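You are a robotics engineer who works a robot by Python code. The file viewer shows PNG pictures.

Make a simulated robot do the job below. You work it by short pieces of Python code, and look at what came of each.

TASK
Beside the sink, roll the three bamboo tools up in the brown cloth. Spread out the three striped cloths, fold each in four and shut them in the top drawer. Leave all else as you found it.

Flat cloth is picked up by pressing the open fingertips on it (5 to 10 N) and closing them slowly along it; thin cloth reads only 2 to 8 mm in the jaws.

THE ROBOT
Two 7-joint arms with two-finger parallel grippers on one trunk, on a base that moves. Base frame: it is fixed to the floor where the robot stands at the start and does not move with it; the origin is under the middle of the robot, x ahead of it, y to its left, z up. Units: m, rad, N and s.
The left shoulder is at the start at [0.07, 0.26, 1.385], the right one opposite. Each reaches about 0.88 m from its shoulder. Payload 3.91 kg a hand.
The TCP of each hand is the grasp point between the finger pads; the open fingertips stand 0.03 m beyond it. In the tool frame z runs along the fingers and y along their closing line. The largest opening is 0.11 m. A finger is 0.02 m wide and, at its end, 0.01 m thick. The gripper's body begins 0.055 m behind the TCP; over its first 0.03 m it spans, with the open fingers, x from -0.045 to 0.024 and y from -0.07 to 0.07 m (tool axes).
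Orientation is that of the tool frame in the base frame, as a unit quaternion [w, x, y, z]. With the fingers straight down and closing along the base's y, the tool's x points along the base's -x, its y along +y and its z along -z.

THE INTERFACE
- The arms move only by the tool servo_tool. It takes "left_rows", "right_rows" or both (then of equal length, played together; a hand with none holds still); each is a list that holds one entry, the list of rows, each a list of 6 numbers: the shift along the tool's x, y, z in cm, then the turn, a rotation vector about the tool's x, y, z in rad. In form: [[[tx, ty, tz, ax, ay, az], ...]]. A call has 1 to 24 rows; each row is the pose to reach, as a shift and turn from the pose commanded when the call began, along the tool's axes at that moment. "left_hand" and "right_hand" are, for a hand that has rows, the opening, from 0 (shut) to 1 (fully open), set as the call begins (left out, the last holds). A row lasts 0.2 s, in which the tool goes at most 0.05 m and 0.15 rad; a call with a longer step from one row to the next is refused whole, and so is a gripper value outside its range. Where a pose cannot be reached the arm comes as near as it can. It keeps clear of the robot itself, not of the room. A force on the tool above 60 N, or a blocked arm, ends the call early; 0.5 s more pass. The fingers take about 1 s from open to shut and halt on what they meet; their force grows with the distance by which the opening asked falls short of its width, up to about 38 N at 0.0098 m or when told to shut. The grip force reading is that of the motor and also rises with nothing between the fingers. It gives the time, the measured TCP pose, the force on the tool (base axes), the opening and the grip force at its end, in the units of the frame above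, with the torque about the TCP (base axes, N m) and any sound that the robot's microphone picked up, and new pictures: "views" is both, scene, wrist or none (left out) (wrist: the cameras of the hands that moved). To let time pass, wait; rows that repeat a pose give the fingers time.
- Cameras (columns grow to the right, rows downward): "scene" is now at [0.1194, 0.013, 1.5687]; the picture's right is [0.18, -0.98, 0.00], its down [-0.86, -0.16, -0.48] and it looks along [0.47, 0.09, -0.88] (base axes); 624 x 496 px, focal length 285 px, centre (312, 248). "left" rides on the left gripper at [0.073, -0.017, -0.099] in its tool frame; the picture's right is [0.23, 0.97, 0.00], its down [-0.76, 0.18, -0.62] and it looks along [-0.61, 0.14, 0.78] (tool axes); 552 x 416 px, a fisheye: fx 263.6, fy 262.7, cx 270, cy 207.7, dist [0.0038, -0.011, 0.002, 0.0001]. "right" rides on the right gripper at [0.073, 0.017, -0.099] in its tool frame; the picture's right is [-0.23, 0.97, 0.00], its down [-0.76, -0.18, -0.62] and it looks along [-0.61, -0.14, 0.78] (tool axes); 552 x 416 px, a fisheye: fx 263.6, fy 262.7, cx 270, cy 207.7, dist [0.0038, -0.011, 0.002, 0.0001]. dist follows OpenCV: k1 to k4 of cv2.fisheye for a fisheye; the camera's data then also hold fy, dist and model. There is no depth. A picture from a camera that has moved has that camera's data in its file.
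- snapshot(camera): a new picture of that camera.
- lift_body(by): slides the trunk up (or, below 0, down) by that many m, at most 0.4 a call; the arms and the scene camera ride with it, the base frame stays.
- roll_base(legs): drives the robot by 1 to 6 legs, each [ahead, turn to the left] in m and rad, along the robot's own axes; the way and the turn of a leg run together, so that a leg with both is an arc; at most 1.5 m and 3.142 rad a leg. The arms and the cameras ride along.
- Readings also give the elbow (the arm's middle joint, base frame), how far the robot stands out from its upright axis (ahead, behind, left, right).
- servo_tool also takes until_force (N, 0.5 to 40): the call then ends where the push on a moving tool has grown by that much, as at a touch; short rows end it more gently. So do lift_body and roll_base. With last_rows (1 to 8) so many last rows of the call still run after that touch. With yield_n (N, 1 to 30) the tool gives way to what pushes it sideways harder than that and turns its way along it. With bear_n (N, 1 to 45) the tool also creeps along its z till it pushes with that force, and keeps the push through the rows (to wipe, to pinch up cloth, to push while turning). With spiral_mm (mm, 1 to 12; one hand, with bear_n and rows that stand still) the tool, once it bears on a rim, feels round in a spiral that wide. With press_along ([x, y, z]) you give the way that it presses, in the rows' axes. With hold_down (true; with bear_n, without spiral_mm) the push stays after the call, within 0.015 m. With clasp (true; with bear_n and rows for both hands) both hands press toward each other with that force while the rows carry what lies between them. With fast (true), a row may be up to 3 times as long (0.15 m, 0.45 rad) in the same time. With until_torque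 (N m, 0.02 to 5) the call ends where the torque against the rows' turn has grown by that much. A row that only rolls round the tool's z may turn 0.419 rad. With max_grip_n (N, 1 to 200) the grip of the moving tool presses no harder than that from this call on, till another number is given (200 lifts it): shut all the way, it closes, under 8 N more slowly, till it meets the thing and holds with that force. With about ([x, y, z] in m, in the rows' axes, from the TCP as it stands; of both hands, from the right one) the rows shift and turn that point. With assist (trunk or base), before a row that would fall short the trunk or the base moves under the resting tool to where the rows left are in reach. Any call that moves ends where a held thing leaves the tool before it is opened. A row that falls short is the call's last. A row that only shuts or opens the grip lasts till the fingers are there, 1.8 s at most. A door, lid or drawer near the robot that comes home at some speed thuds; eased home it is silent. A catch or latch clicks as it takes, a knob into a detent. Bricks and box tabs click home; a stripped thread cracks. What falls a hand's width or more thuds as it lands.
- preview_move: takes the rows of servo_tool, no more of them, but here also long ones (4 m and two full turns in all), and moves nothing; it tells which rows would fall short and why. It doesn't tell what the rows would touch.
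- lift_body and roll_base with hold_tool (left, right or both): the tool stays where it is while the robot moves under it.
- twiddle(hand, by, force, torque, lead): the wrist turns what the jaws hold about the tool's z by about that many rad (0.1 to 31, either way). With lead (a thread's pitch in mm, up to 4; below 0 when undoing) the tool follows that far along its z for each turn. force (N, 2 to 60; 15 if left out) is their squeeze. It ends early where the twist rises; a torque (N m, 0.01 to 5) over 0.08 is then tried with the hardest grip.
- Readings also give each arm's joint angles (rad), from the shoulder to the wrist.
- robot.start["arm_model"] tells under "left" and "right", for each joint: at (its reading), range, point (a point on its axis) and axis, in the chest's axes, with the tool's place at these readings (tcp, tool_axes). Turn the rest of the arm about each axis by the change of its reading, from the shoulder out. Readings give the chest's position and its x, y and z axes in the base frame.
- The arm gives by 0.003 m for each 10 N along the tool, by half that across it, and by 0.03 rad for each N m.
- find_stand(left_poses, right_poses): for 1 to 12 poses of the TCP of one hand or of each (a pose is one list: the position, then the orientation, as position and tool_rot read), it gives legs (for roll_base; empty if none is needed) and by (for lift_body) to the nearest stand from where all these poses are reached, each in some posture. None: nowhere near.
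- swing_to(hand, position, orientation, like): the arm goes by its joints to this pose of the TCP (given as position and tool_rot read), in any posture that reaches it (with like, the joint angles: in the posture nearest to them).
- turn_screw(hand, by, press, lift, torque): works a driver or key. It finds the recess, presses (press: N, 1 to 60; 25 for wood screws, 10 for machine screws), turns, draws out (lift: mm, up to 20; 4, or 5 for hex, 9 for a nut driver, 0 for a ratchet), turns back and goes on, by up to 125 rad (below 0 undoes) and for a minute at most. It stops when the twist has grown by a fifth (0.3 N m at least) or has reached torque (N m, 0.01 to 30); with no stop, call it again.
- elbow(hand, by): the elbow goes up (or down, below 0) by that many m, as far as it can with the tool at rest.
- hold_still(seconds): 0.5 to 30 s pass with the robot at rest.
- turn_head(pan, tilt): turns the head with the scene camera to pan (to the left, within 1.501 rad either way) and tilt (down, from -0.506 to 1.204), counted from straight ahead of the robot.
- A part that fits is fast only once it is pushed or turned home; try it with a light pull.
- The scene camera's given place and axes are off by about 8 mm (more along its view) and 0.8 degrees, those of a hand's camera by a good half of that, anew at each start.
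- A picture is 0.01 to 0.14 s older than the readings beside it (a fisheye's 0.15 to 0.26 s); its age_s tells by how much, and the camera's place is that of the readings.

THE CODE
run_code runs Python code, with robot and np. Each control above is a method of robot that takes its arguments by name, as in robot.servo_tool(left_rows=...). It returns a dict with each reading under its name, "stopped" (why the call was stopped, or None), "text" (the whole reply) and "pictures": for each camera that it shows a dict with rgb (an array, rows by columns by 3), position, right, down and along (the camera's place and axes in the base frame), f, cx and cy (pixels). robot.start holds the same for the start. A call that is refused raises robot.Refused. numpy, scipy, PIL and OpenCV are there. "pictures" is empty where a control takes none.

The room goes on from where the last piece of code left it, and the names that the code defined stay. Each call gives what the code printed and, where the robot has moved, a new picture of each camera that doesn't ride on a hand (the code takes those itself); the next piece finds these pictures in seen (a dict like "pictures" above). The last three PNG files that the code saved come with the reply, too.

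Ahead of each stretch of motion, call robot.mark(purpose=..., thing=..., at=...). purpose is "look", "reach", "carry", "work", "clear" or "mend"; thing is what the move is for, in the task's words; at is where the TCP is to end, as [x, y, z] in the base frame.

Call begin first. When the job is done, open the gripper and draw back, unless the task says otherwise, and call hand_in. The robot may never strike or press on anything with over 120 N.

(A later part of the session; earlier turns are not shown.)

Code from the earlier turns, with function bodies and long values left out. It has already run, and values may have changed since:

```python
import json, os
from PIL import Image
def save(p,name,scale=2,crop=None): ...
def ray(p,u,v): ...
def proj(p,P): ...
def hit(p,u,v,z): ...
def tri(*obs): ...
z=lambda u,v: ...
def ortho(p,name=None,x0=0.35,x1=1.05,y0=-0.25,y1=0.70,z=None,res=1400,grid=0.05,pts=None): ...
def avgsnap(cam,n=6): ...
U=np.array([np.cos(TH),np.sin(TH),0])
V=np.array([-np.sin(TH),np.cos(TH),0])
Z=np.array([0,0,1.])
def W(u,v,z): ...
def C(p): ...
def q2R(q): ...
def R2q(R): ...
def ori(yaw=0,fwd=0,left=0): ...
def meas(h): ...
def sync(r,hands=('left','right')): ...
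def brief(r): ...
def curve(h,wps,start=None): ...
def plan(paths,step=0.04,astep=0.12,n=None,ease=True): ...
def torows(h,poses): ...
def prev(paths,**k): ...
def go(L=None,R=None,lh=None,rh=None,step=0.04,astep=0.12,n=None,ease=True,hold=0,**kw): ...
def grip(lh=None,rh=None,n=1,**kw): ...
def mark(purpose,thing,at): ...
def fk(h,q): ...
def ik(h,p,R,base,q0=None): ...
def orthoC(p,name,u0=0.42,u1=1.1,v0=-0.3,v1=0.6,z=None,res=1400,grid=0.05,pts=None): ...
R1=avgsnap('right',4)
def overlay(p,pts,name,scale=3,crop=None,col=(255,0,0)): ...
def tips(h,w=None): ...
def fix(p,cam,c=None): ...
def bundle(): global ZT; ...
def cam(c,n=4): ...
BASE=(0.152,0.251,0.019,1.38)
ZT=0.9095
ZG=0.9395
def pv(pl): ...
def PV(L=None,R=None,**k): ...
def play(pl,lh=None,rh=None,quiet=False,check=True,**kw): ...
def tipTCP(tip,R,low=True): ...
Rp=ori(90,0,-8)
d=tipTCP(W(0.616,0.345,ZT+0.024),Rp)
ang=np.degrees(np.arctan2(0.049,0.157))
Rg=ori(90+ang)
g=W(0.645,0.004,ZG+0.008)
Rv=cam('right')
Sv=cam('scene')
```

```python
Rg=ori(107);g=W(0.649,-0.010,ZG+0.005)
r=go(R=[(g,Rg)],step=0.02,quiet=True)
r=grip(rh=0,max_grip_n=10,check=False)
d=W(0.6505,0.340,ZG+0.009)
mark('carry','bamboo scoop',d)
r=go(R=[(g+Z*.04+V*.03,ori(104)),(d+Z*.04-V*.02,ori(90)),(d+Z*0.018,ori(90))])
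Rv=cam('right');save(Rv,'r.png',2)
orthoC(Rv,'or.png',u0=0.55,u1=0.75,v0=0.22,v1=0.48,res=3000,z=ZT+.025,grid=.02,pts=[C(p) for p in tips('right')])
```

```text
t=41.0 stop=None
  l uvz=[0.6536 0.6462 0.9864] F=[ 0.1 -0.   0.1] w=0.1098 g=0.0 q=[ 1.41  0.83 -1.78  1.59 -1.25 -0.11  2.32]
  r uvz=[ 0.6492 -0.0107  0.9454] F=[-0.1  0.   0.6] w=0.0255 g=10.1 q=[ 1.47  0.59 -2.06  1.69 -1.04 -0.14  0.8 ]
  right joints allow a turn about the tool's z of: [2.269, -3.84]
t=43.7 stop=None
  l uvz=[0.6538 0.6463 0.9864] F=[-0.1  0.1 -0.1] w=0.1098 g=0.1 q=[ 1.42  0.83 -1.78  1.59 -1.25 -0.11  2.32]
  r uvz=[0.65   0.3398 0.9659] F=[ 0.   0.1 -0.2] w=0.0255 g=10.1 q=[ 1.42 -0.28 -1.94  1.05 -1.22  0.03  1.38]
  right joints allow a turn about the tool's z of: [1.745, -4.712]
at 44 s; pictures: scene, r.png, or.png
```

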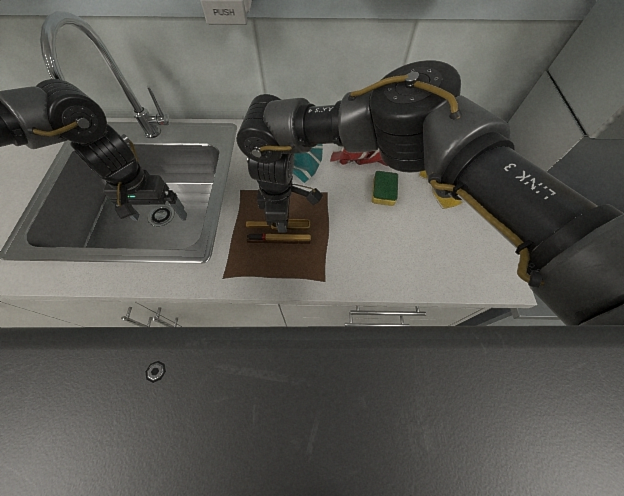

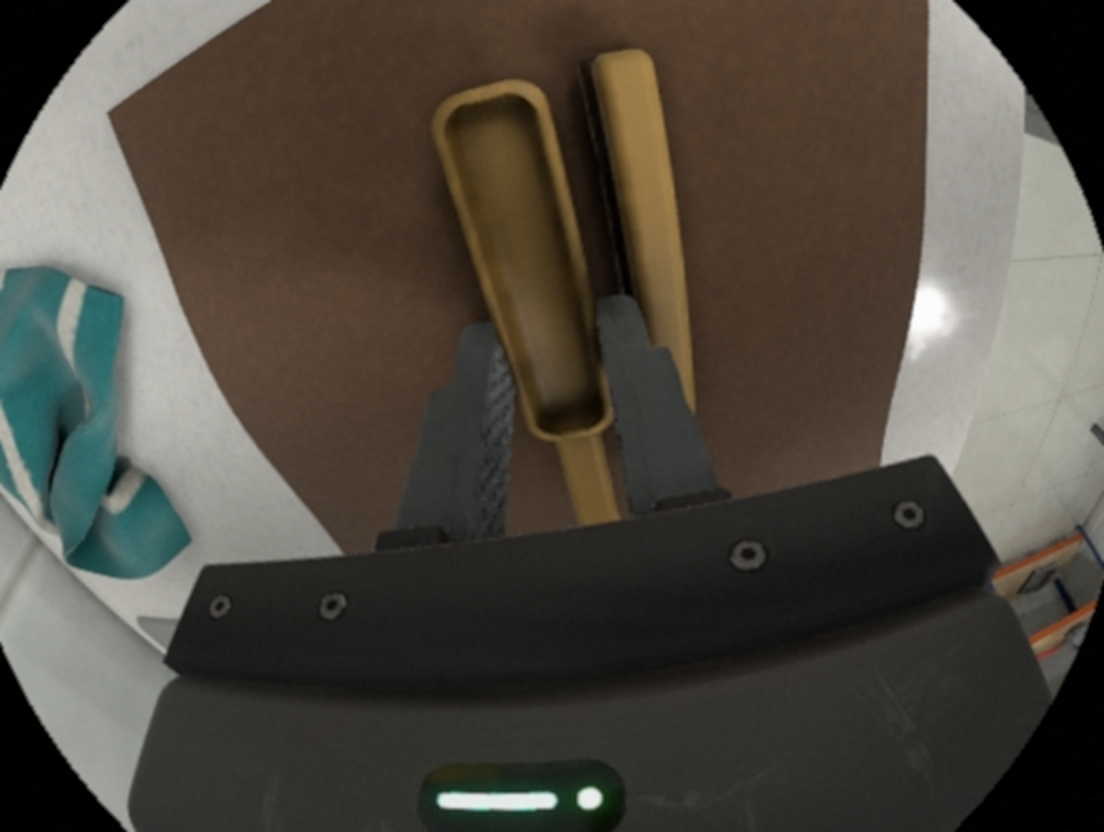

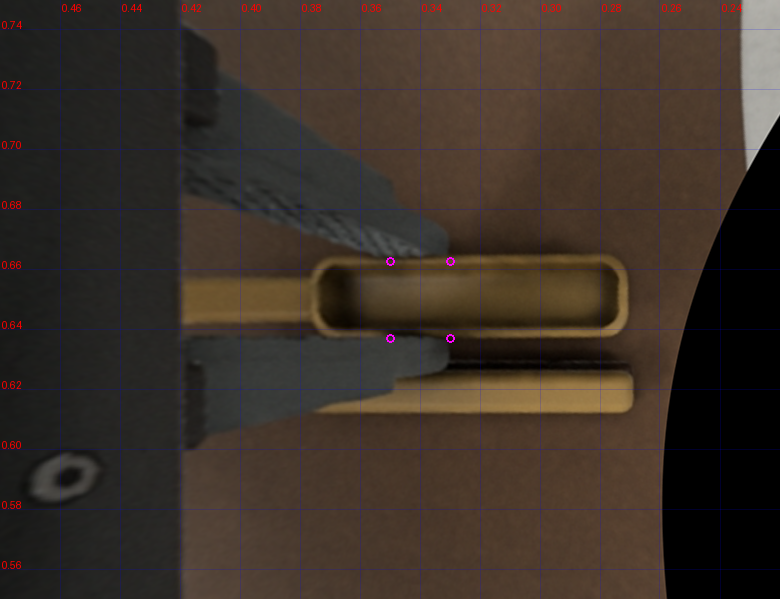

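```python
d=W(0.6525,0.340,ZG+0.0085)
r=go(R=[(d+Z*.012,ori(90)),(d,ori(90))],step=0.012,ease=False)
mark('clear','bamboo scoop',d+Z*.03)
r=go(R=[(d+U*0.0015,ori(90))],rh=0.0315,hold=2,quiet=True)
gl=W(0.528,0.445,ZG+0.012);gr=W(0.527,0.265,ZG+0.012)
mark('reach','near edge of the brown cloth',gr)
r=go(L=[(W(0.64,0.62,0.99),ori(-12)),(gl+Z*.035+U*.02+V*.02,ori(-80)),(gl,ori(-90))],
     R=[(d+U*.0015+Z*.04,ori(90)),(gr+Z*.035+U*.02,ori(90)),(gr,ori(90))],lh=0.028)
Rv=cam('right');save(Rv,'r.png',2);Lv=cam('left');save(Lv,'l.png',2)
a=orthoC(Rv,'or.png',u0=0.46,u1=0.70,v0=0.18,v1=0.34,res=3000,z=ZT+.002,grid=.02,pts=[C(p) for p in tips('right')])
a=orthoC(Lv,'ol.png',u0=0.46,u1=0.70,v0=0.38,v1=0.54,res=3000,z=ZT+.002,grid=.02,pts=[C(p) for p in tips('left')])
def hcat(names,out):
    ims=[Image.open(n).convert('RGB') for n in names];I=Image.new('RGB',(sum(i.width for i in ims),max(i.height for i in ims)));x=0
    for i,n in zip(ims,names): I.paste(i,(x,0));x+=i.width;os.remove(n)
    I.save(out)
hcat(['ol.png','or.png'],'o.png')
```

```text
t=44.5 stop=None
  l uvz=[0.6535 0.6465 0.9864] F=[-0.2  0.  -0.3] w=0.1098 g=0.0 q=[ 1.42  0.83 -1.78  1.59 -1.25 -0.11  2.32]
  r uvz=[0.6521 0.3401 0.9479] F=[ 0.2 -0.  -0.1] w=0.0255 g=10.3 q=[ 1.38 -0.29 -1.97  1.   -1.19  0.03  1.35]
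  right joints allow a turn about the tool's z of: [1.92, -4.712]
t=48.8 stop=None
  l uvz=[0.5276 0.4446 0.9519] F=[-0.1  0.2  0.2] w=0.0277 g=0.0 q=[ 1.37  0.45 -1.97  2.07 -1.22 -0.39  1.56]
  r uvz=[0.526  0.2642 0.9516] F=[-0.1 -0.1  0. ] w=0.0315 g=0.1 q=[ 1.43 -0.09 -2.03  1.77 -1.16 -0.22  1.86]
  left joints allow a turn about the tool's z of: [4.538, -1.396]
  right joints allow a turn about the tool's z of: [1.222, -5.061]
at 49 s; pictures: scene, r.png, l.png, o.png
```

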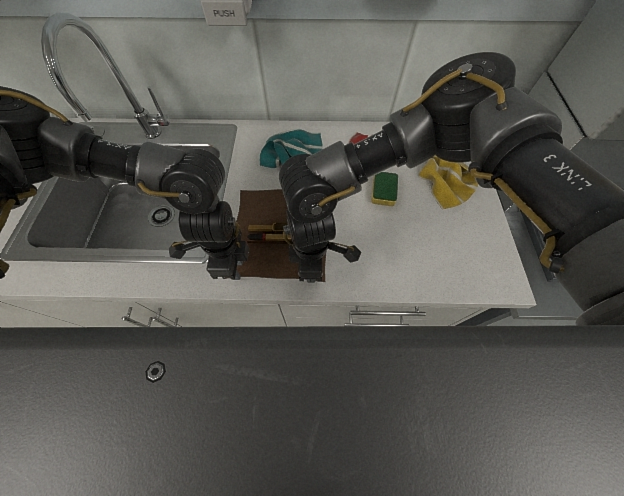

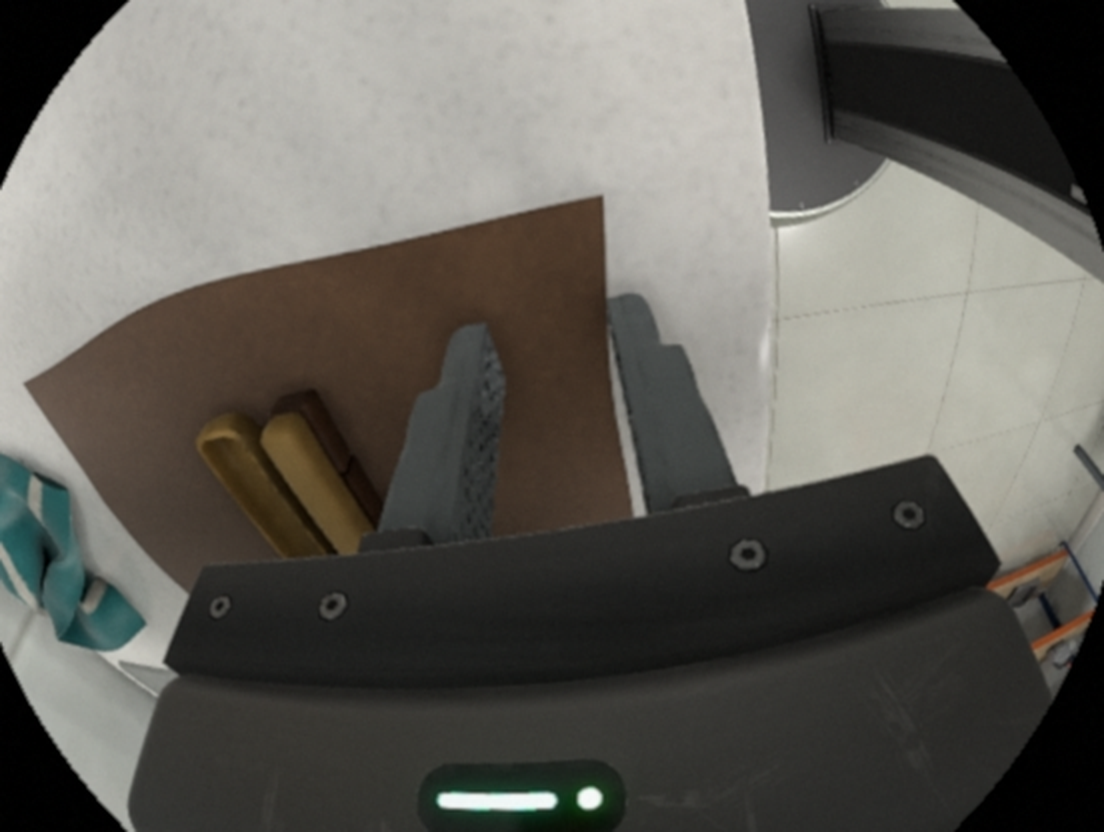

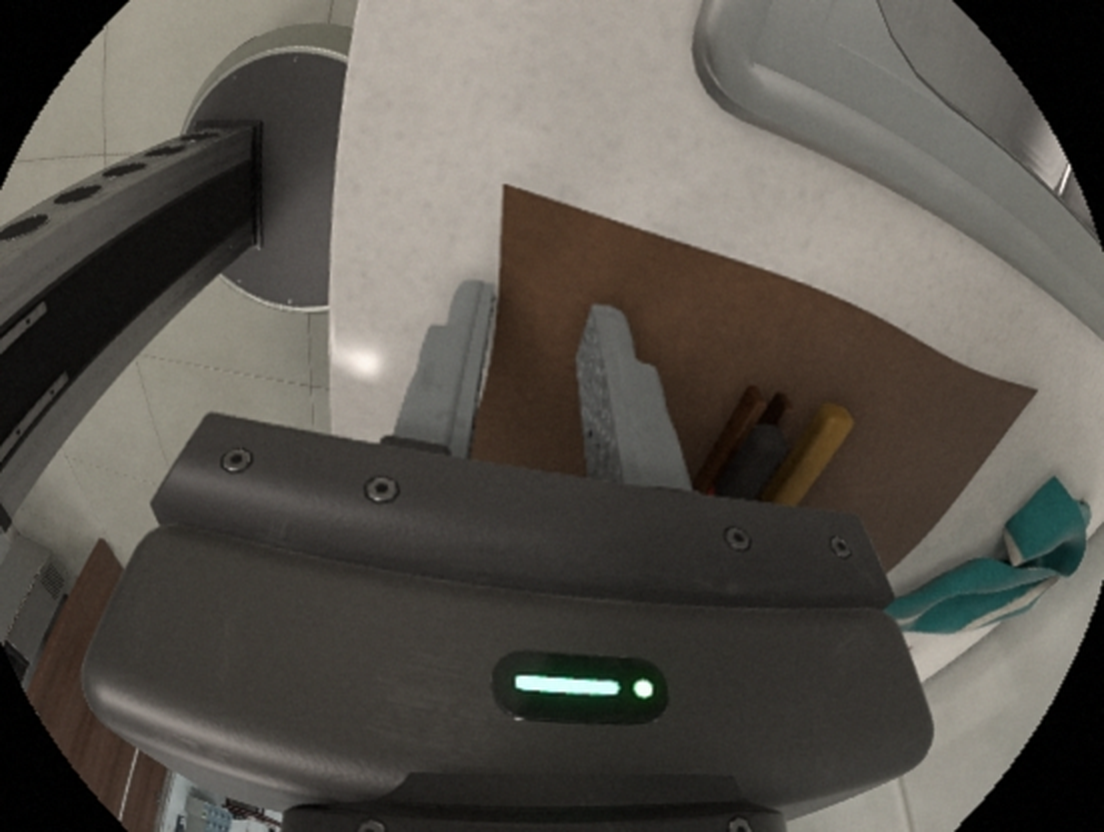

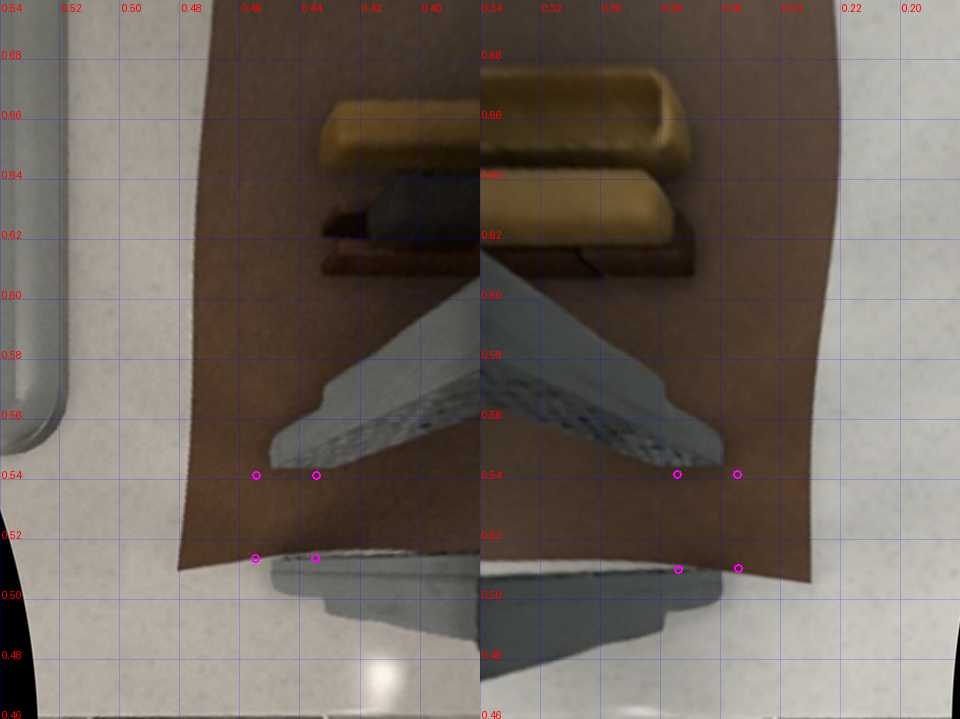

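```python
gl=W(0.534,0.445,ZG-0.0005);gr=W(0.5305,0.265,ZG-0.0005)
r=go(L=[(gl+Z*.006,ori(-90)),(gl,ori(-90))],R=[(gr+Z*.006,ori(90)),(gr,ori(90))],rh=0.028,step=0.005,ease=False,hold=1)
```

```text
t=49.9 stop=None
  l uvz=[0.5339 0.444  0.9411] F=[0.9 0.4 4.6] w=0.0274 g=0.1 q=[ 1.35  0.45 -1.97  2.02 -1.2  -0.39  1.52]
  r uvz=[0.5297 0.2647 0.9413] F=[ 1.5 -0.3  6.2] w=0.0281 g=0.1 q=[ 1.41 -0.09 -2.04  1.73 -1.15 -0.23  1.83]
  left joints allow a turn about the tool's z of: [4.538, -1.396]
  right joints allow a turn about the tool's z of: [1.222, -5.061]
at 50 s; pictures: scene
```

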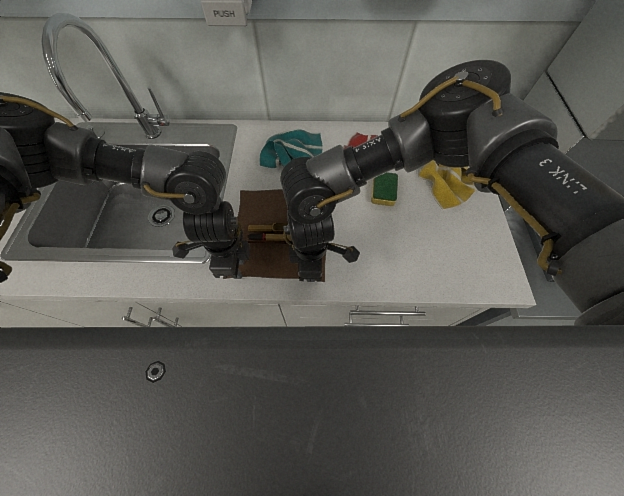

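```python
mark('work','near edge of the brown cloth',gr)
r=grip(lh=0,rh=0,n=2,bear_n=7,max_grip_n=7.5,check=False)
def both(name='w.png',crop=(100,40,452,300),s=2.5):
    global Lv,Rv
    Rv=cam('right');Lv=cam('left');save(Lv,'l_.png',s,crop);save(Rv,'r_.png',s,crop);hcat(['l_.png','r_.png'],name)
both()
```

```text
t=52.2 stop=None
  l uvz=[0.5335 0.4439 0.9411] F=[0.4 1.  6.1] w=0.0000 g=29.4 q=[ 1.35  0.45 -1.97  2.02 -1.2  -0.39  1.52]
  r uvz=[0.5293 0.2649 0.9413] F=[ 0.5 -0.6  6.4] w=0.0000 g=29.4 q=[ 1.41 -0.09 -2.04  1.73 -1.15 -0.23  1.83]
  left joints allow a turn about the tool's z of: [4.538, -1.396]
  right joints allow a turn about the tool's z of: [1.222, -5.061]
at 52 s; pictures: scene, w.png
```

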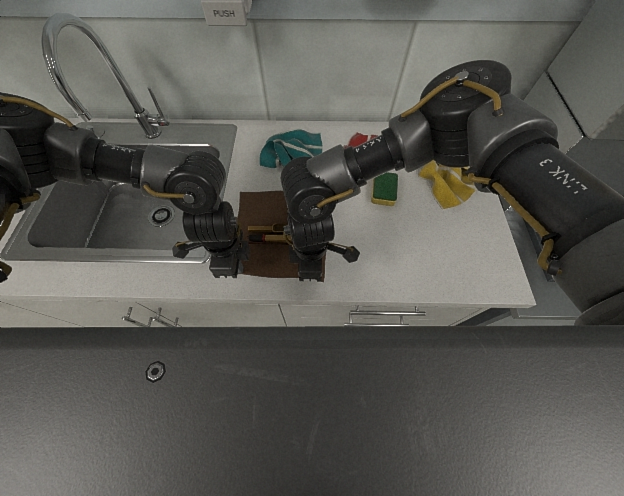

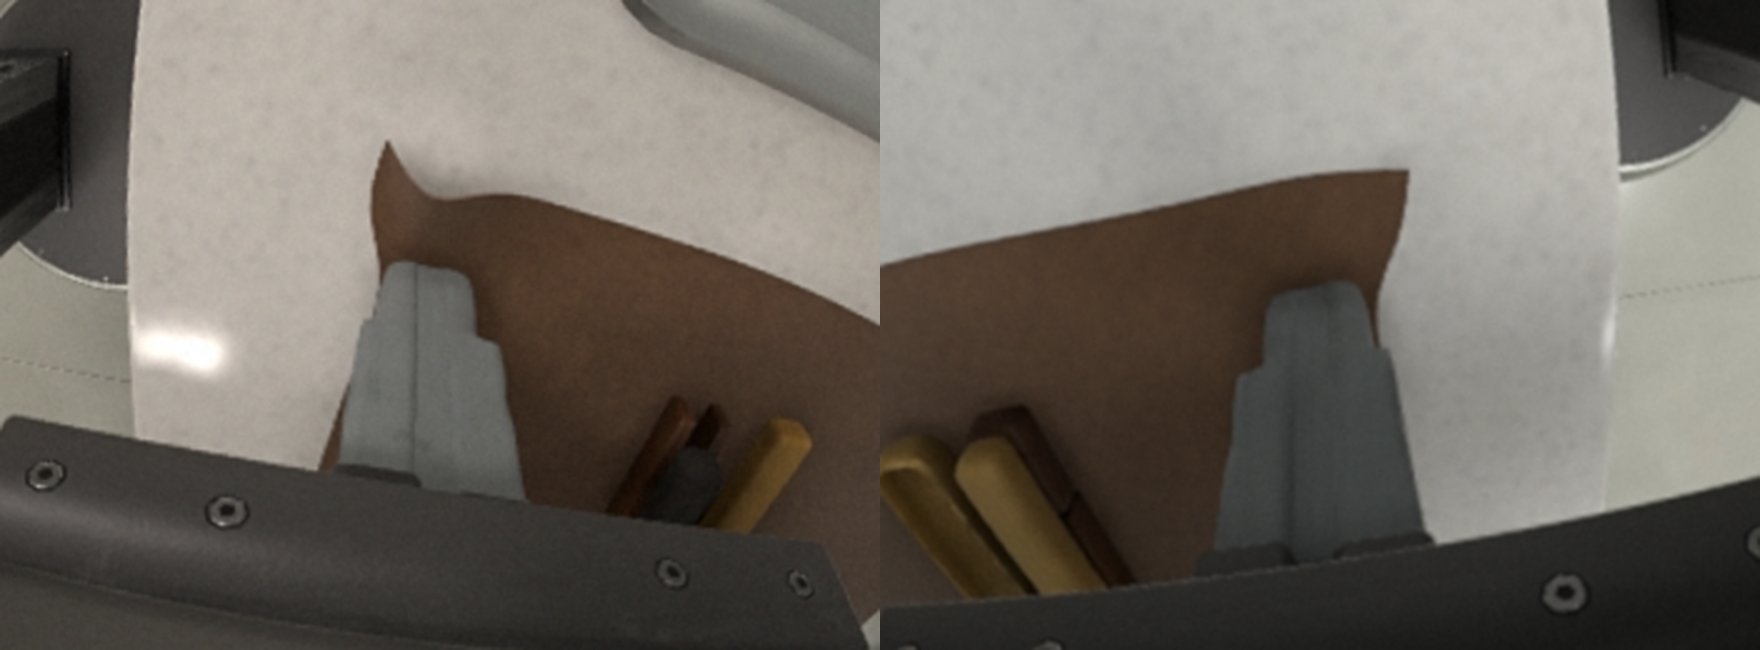

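```python
r=go(L=[(gl+Z*.014,ori(-90))],R=[(gr+Z*.014,ori(90))],step=0.01,ease=False)
both()
```

```text
t=53.2 stop=stopped in row 2 (right hand): the held thing left the tool; the commanded pose is now the measured one
  l uvz=[0.5344 0.4453 0.9507] F=[ 0.1 -0.   0. ] w=0.0000 g=29.5 q=[ 1.37  0.46 -1.96  2.04 -1.22 -0.38  1.53]
  r uvz=[0.5313 0.2646 0.9505] F=[ 0.2 -0.   0. ] w=0.0000 g=29.2 q=[ 1.43 -0.08 -2.02  1.75 -1.16 -0.22  1.84]
  left joints allow a turn about the tool's z of: [4.538, -1.396]
  right joints allow a turn about the tool's z of: [1.222, -5.061]
  stopped in row 2 (right hand): the held thing left the tool; the commanded pose is now the measured one
at 53 s; pictures: scene, w.png
```

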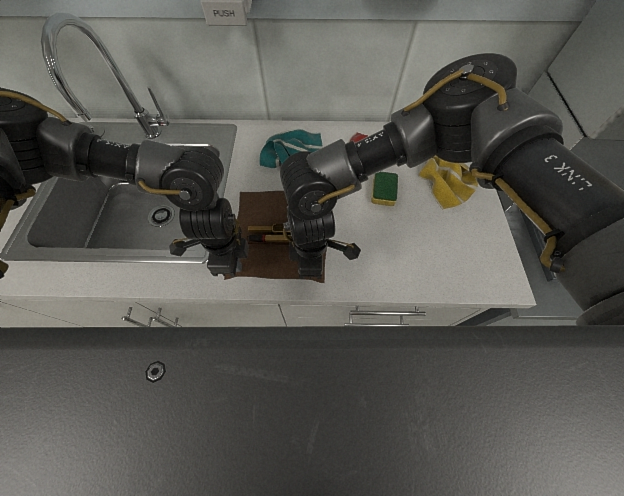

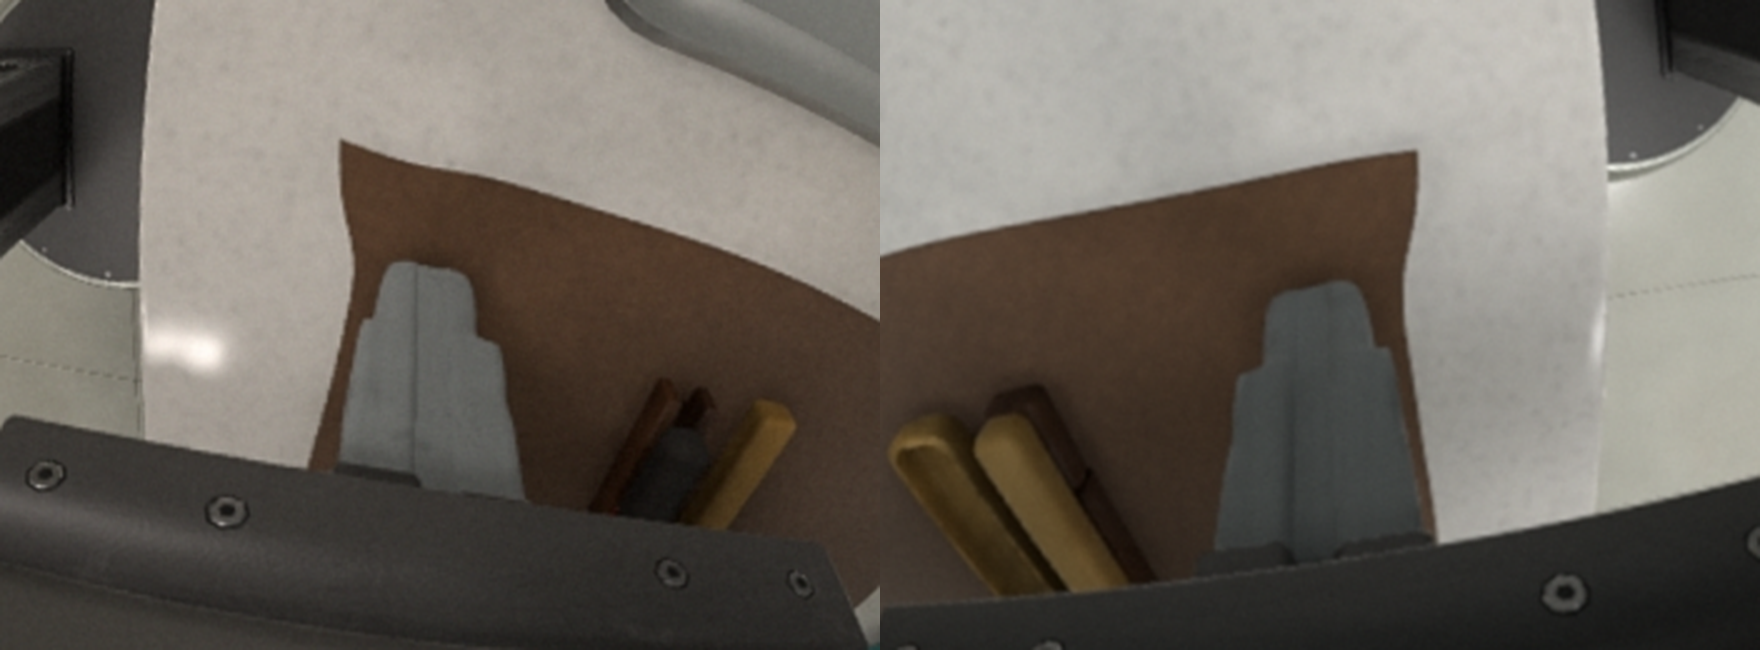

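```python
Rv=cam('right',12);Lv=cam('left',12)
a=orthoC(Rv,'or.png',u0=0.48,u1=0.66,v0=0.21,v1=0.35,res=5000,z=ZT+.002,grid=.01)
a=orthoC(Lv,'ol.png',u0=0.48,u1=0.66,v0=0.36,v1=0.50,res=5000,z=ZT+.002,grid=.01)
hcat(['ol.png','or.png'],'o.png')
save(R1,'y.png',8,(0,85,110,220))
```

```text
at 53 s; pictures: o.png, y.png
```

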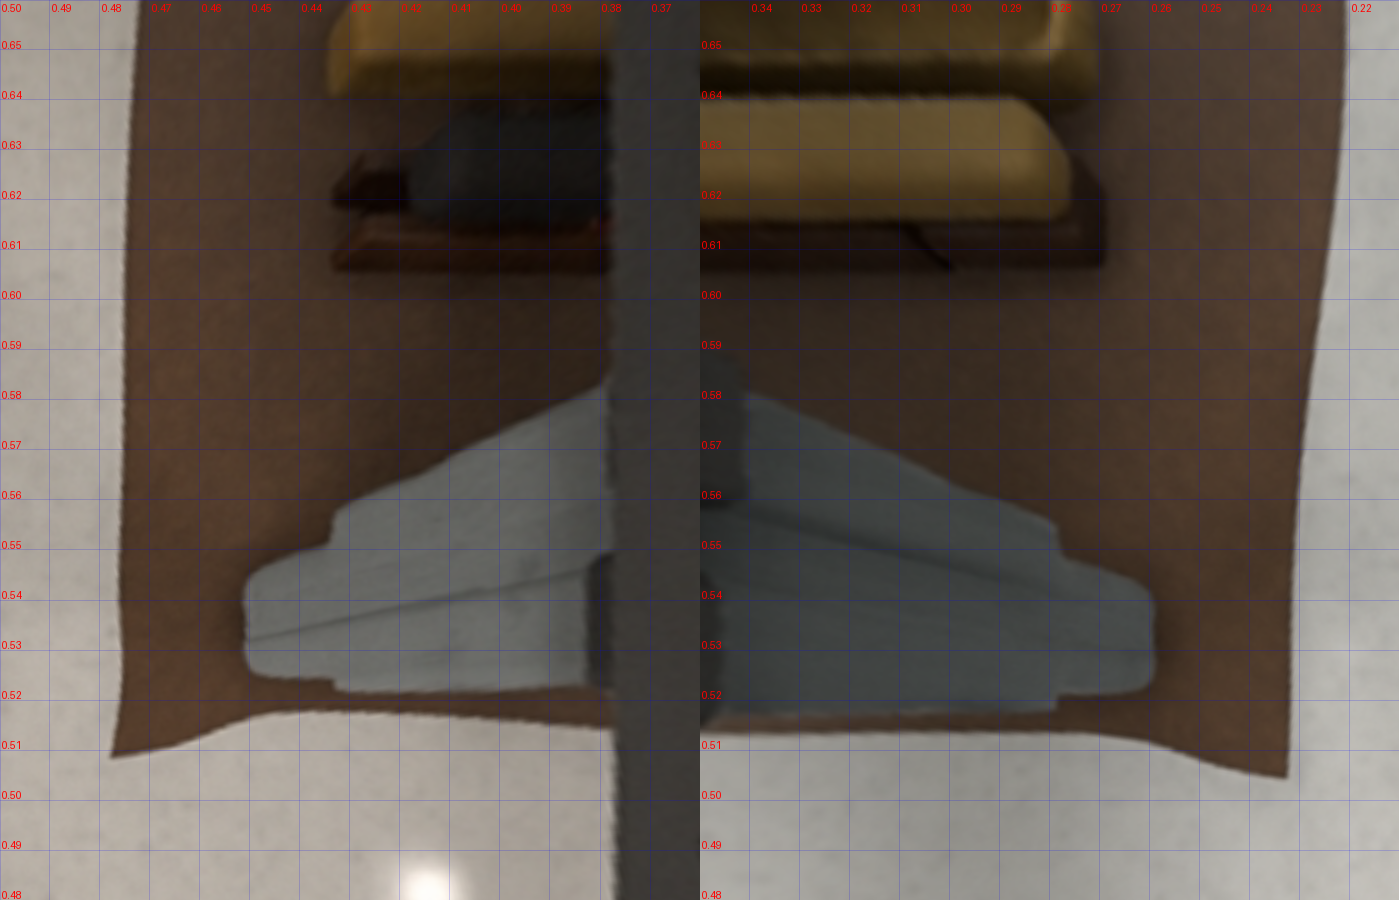

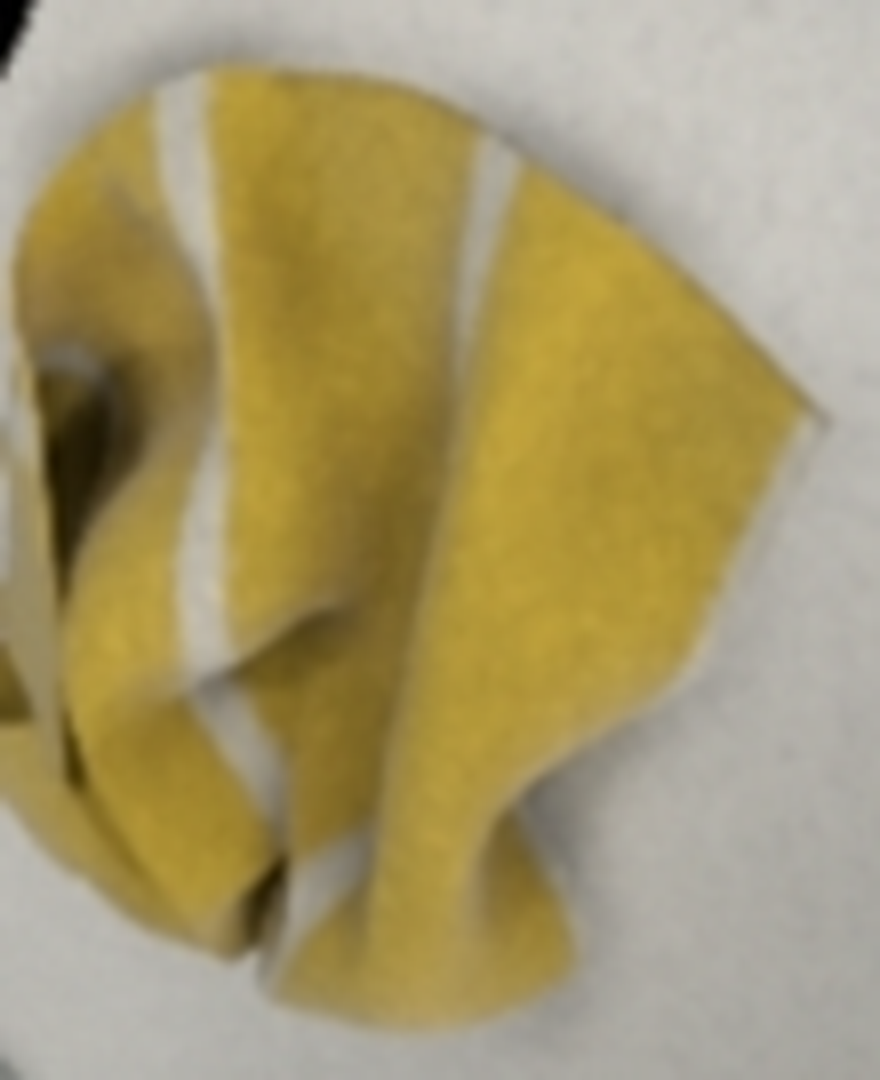

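```python
gl=W(0.549,0.446,ZG-0.0008);gr=W(0.546,0.264,ZG-0.0005)
mark('mend','near edge of the brown cloth',gr)
r=go(L=[(gl+Z*.012,ori(-90))],R=[(gr+Z*.012,ori(90))],lh=0.056,rh=0.056,n=3,ease=False,quiet=True)
r=go(L=[(gl,ori(-90))],R=[(gr,ori(90))],step=0.005,ease=False,hold=1)
mark('work','near edge of the brown cloth',gr)
r=grip(lh=0,rh=0,n=2,bear_n=7,max_grip_n=7.5,check=False)
both()
```

```text
t=55.2 stop=None
  l uvz=[0.5491 0.4457 0.9411] F=[0.6 0.5 5.1] w=0.0562 g=0.1 q=[ 1.35  0.46 -1.95  1.96 -1.2  -0.36  1.46]
  r uvz=[0.5456 0.2639 0.9412] F=[ 0.7 -0.2  6.4] w=0.0559 g=0.1 q=[ 1.41 -0.07 -2.03  1.68 -1.14 -0.2   1.77]
  left joints allow a turn about the tool's z of: [4.538, -1.571]
  right joints allow a turn about the tool's z of: [1.222, -4.887]
t=59.4 stop=None
  l uvz=[0.5482 0.4457 0.9411] F=[-0.5  0.2  5.8] w=0.0019 g=38.6 q=[ 1.35  0.46 -1.95  1.97 -1.2  -0.36  1.45]
  r uvz=[0.5452 0.2646 0.9413] F=[0.  0.8 7.8] w=0.0023 g=7.4 q=[ 1.41 -0.07 -2.03  1.68 -1.14 -0.21  1.77]
  left joints allow a turn about the tool's z of: [4.538, -1.571]
  right joints allow a turn about the tool's z of: [1.222, -4.887]
at 60 s; pictures: scene, w.png
```

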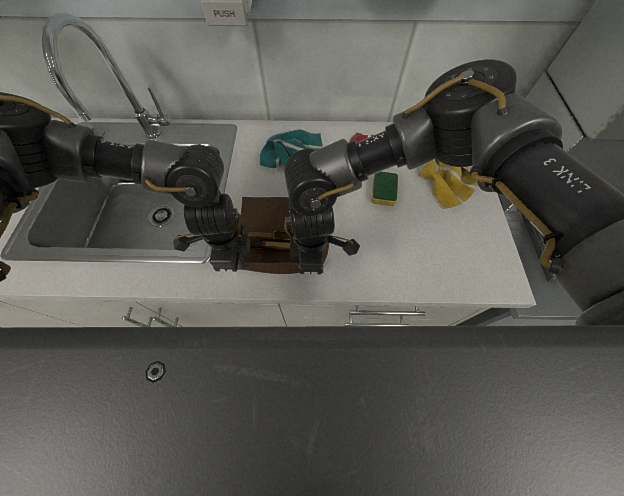

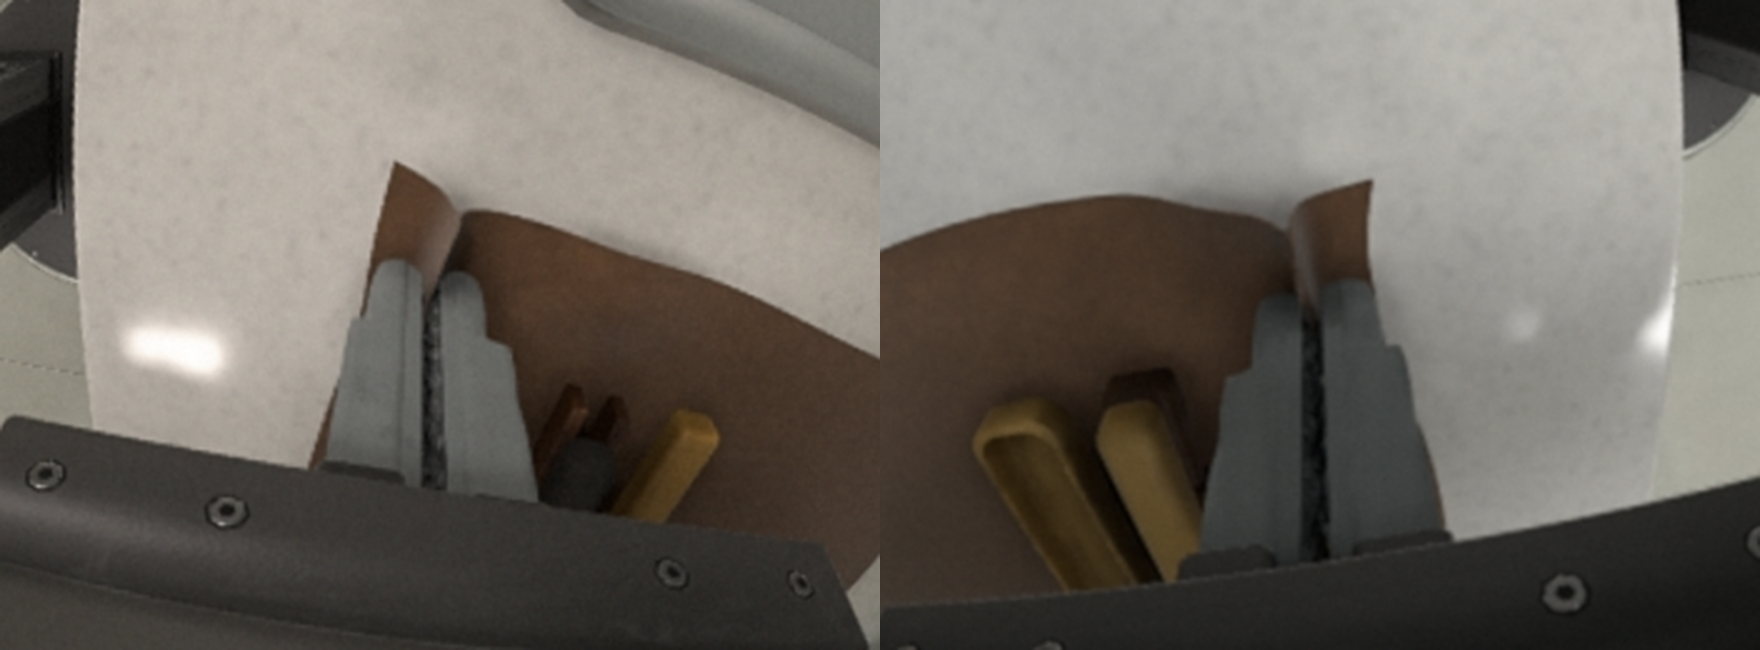

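```python
def ortho2(name='o.png',u0=0.48,u1=0.80,vl=(0.36,0.52),vr=(0.19,0.35),z=0.002,res=3500,grid=.02):
    orthoC(Lv,'ol.png',u0=u0,u1=u1,v0=vl[0],v1=vl[1],res=res,z=ZT+z,grid=grid,pts=[C(p) for p in tips('left')])
    orthoC(Rv,'or.png',u0=u0,u1=u1,v0=vr[0],v1=vr[1],res=res,z=ZT+z,grid=grid,pts=[C(p) for p in tips('right')])
    hcat(['ol.png','or.png'],name)
ortho2()
```

```text
at 60 s; pictures: o.png
```

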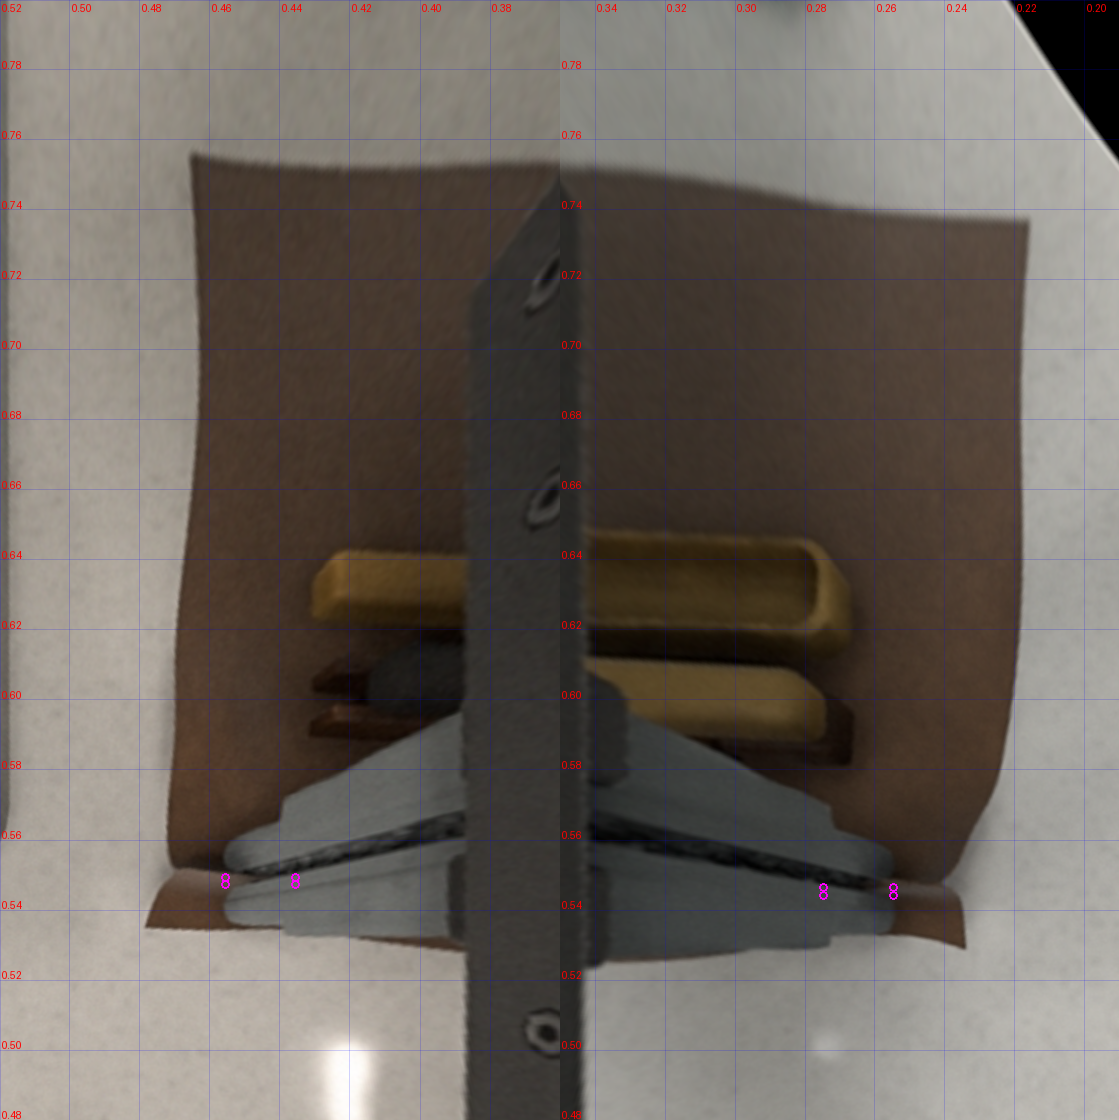

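```python
def T(u,v,h,R): return (tipTCP(W(u,v,ZT+h),R,low=False),R)
def pathA(lean,side=0):
    L=[T(.552,.446,.02,ori(-90,-lean*.1)),T(.574,.446,.042,ori(-90,-lean*.5,-side*.5)),T(.602,.446,.043,ori(-90,-lean*.85,-side)),T(.622,.446,.036,ori(-90,-lean,-side))]
    R=[T(.549,.264,.02,ori(90,-lean*.1)),T(.570,.264,.042,ori(90,-lean*.5,side*.5)),T(.597,.264,.043,ori(90,-lean*.85,side)),T(.617,.264,.036,ori(90,-lean,side))]
    return L,R
for lean,side in [(30,0),(40,0),(40,10),(45,15),(50,20)]:
    L,R=pathA(lean,side);print(lean,side,ik('right',*R[-1],BASE)[0],ik('left',*L[-1],BASE)[0]);PV(L,R,step=.015,astep=.08)
```

```text
30 0 [ 1.52 -0.29 -2.43  0.93 -0.94  0.94  1.34] [ 1.45  0.18 -2.08  1.11 -1.38  0.54  0.86]
every row is in reach
40 0 [ 1.44 -0.35 -2.55  0.7  -1.02  1.2   1.18] [ 1.45 -0.05 -2.55  0.81 -1.3   1.08  0.69]
right hand would fall short: row 10, 11 (row 10: joint 3 at its end (1 is at the shoulder); short by 0.005 m and 0.017 rad; the last pose is in reach with the trunk moved by -0.1 m; with assist the robot looks for a place from which the rows are in reach)
40 10 [ 1.47 -0.23 -2.53  0.84 -0.67  1.2   1.41] [ 1.52  0.09 -2.54  1.01 -0.93  1.1   0.93]
every row is in reach
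45 15 [ 1.42 -0.21 -2.55  0.74 -0.6   1.33  1.4 ] [ 1.43  0.04 -2.55  0.78 -1.17  1.27  0.64]
left hand would fall short: row 12 (row 12: joint 3 at its end (1 is at the shoulder); short by 0.005 m and 0.017 rad; the last pose is in reach with the trunk moved by -0.05 m; with assist the robot looks for a place from which the rows are in reach)
50 20 [ 1.35 -0.2  -2.55  0.63 -0.56  1.46  1.38] [ 1.42  0.09 -2.55  0.81 -1.06  1.34  0.7 ]
left hand would fall short: row 13, 14 (row 13: joint 3 at its end (1 is at the shoulder); short by 0.005 m and 0.035 rad; the last pose is in reach with the trunk moved by -0.4 m; with assist the robot looks for a place from which the rows are in reach)
at 60 s; pictures: scene
```

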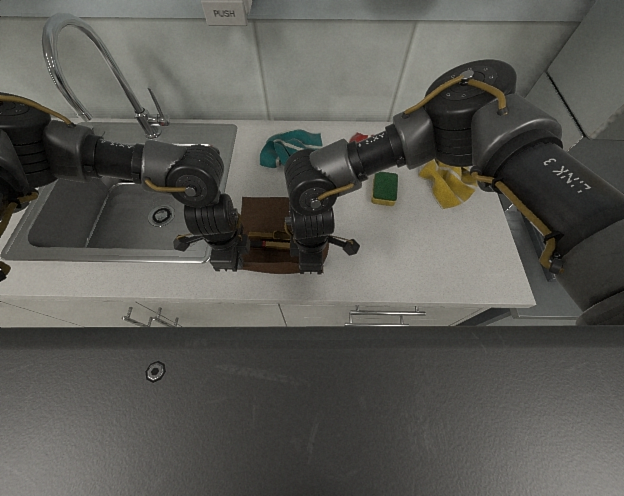

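```python
L,R=pathA(38,8)
mark('work','roll the brown cloth over the bamboo tools',R[-1][0])
r=go(L,R,step=.014,astep=.08,max_grip_n=25)
both(crop=(60,20,500,330),s=2)
```

```text
t=62.5 stop=None
  l uvz=[0.6412 0.451  0.9664] F=[ 0.3 -0.8  0.7] w=0.0019 g=23.0 q=[ 1.45  0.08 -2.33  0.88 -1.29  0.94  0.69]
  r uvz=[0.6362 0.2601 0.9661] F=[0.5 0.7 0.1] w=0.0023 g=22.7 q=[ 1.39 -0.3  -2.44  0.62 -1.13  1.16  1.02]
  left joints allow a turn about the tool's z of: [4.014, -2.443]
  right joints allow a turn about the tool's z of: [2.094, -4.363]
at 62 s; pictures: scene, w.png
```

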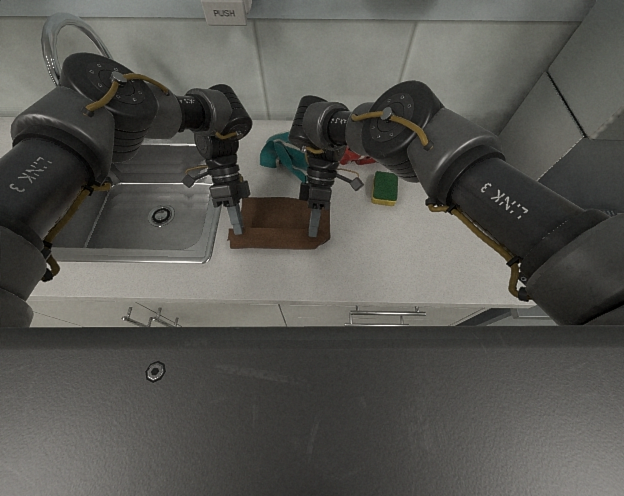

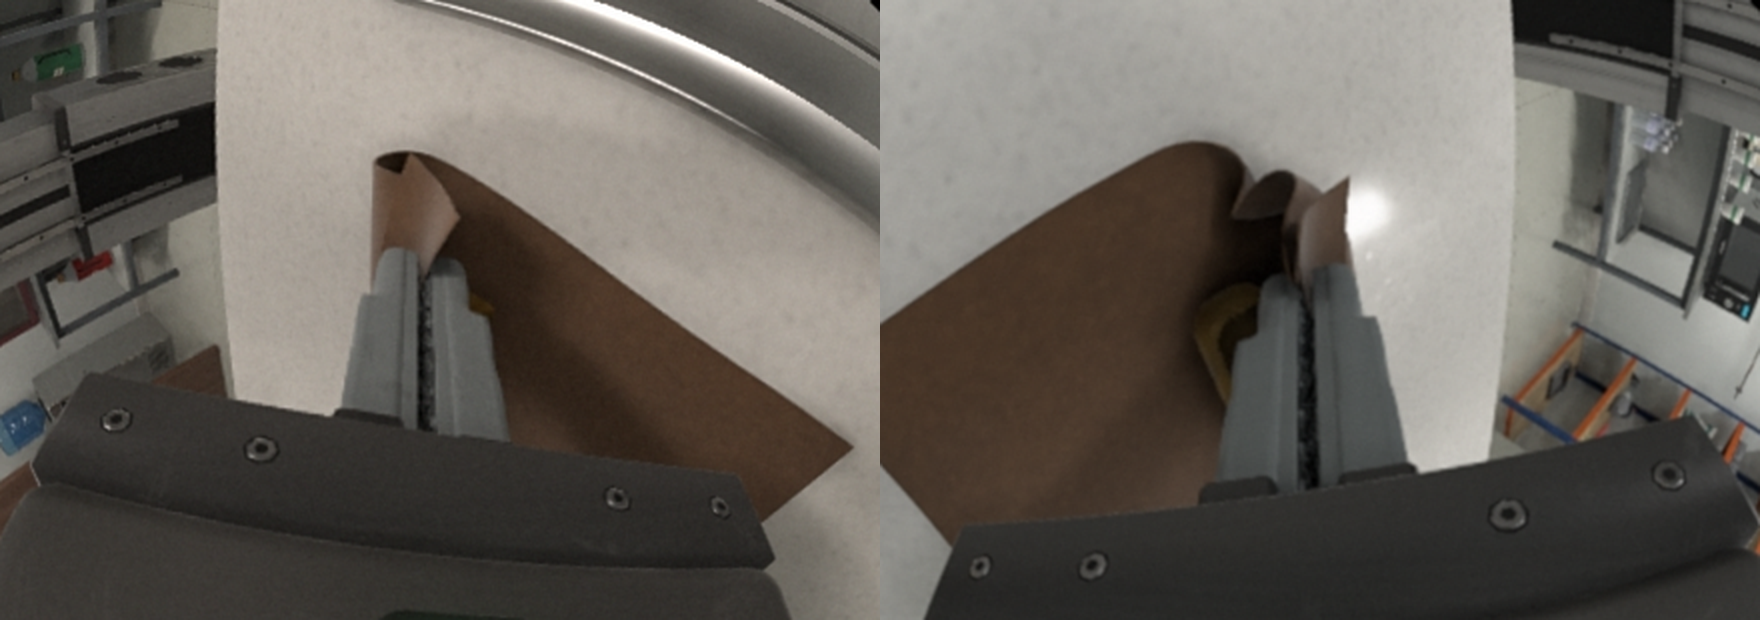

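```python
Sv=cam('scene',12);save(Sv,'s.png',9,(215,180,345,260))
both(crop=(170,70,390,240),s=4)
orthoC(Sv,'o.png',u0=0.5,u1=0.8,v0=0.18,v1=0.52,res=3000,z=ZT+.015,grid=.02)
```

```text
at 62 s; pictures: s.png, w.png, o.png
```

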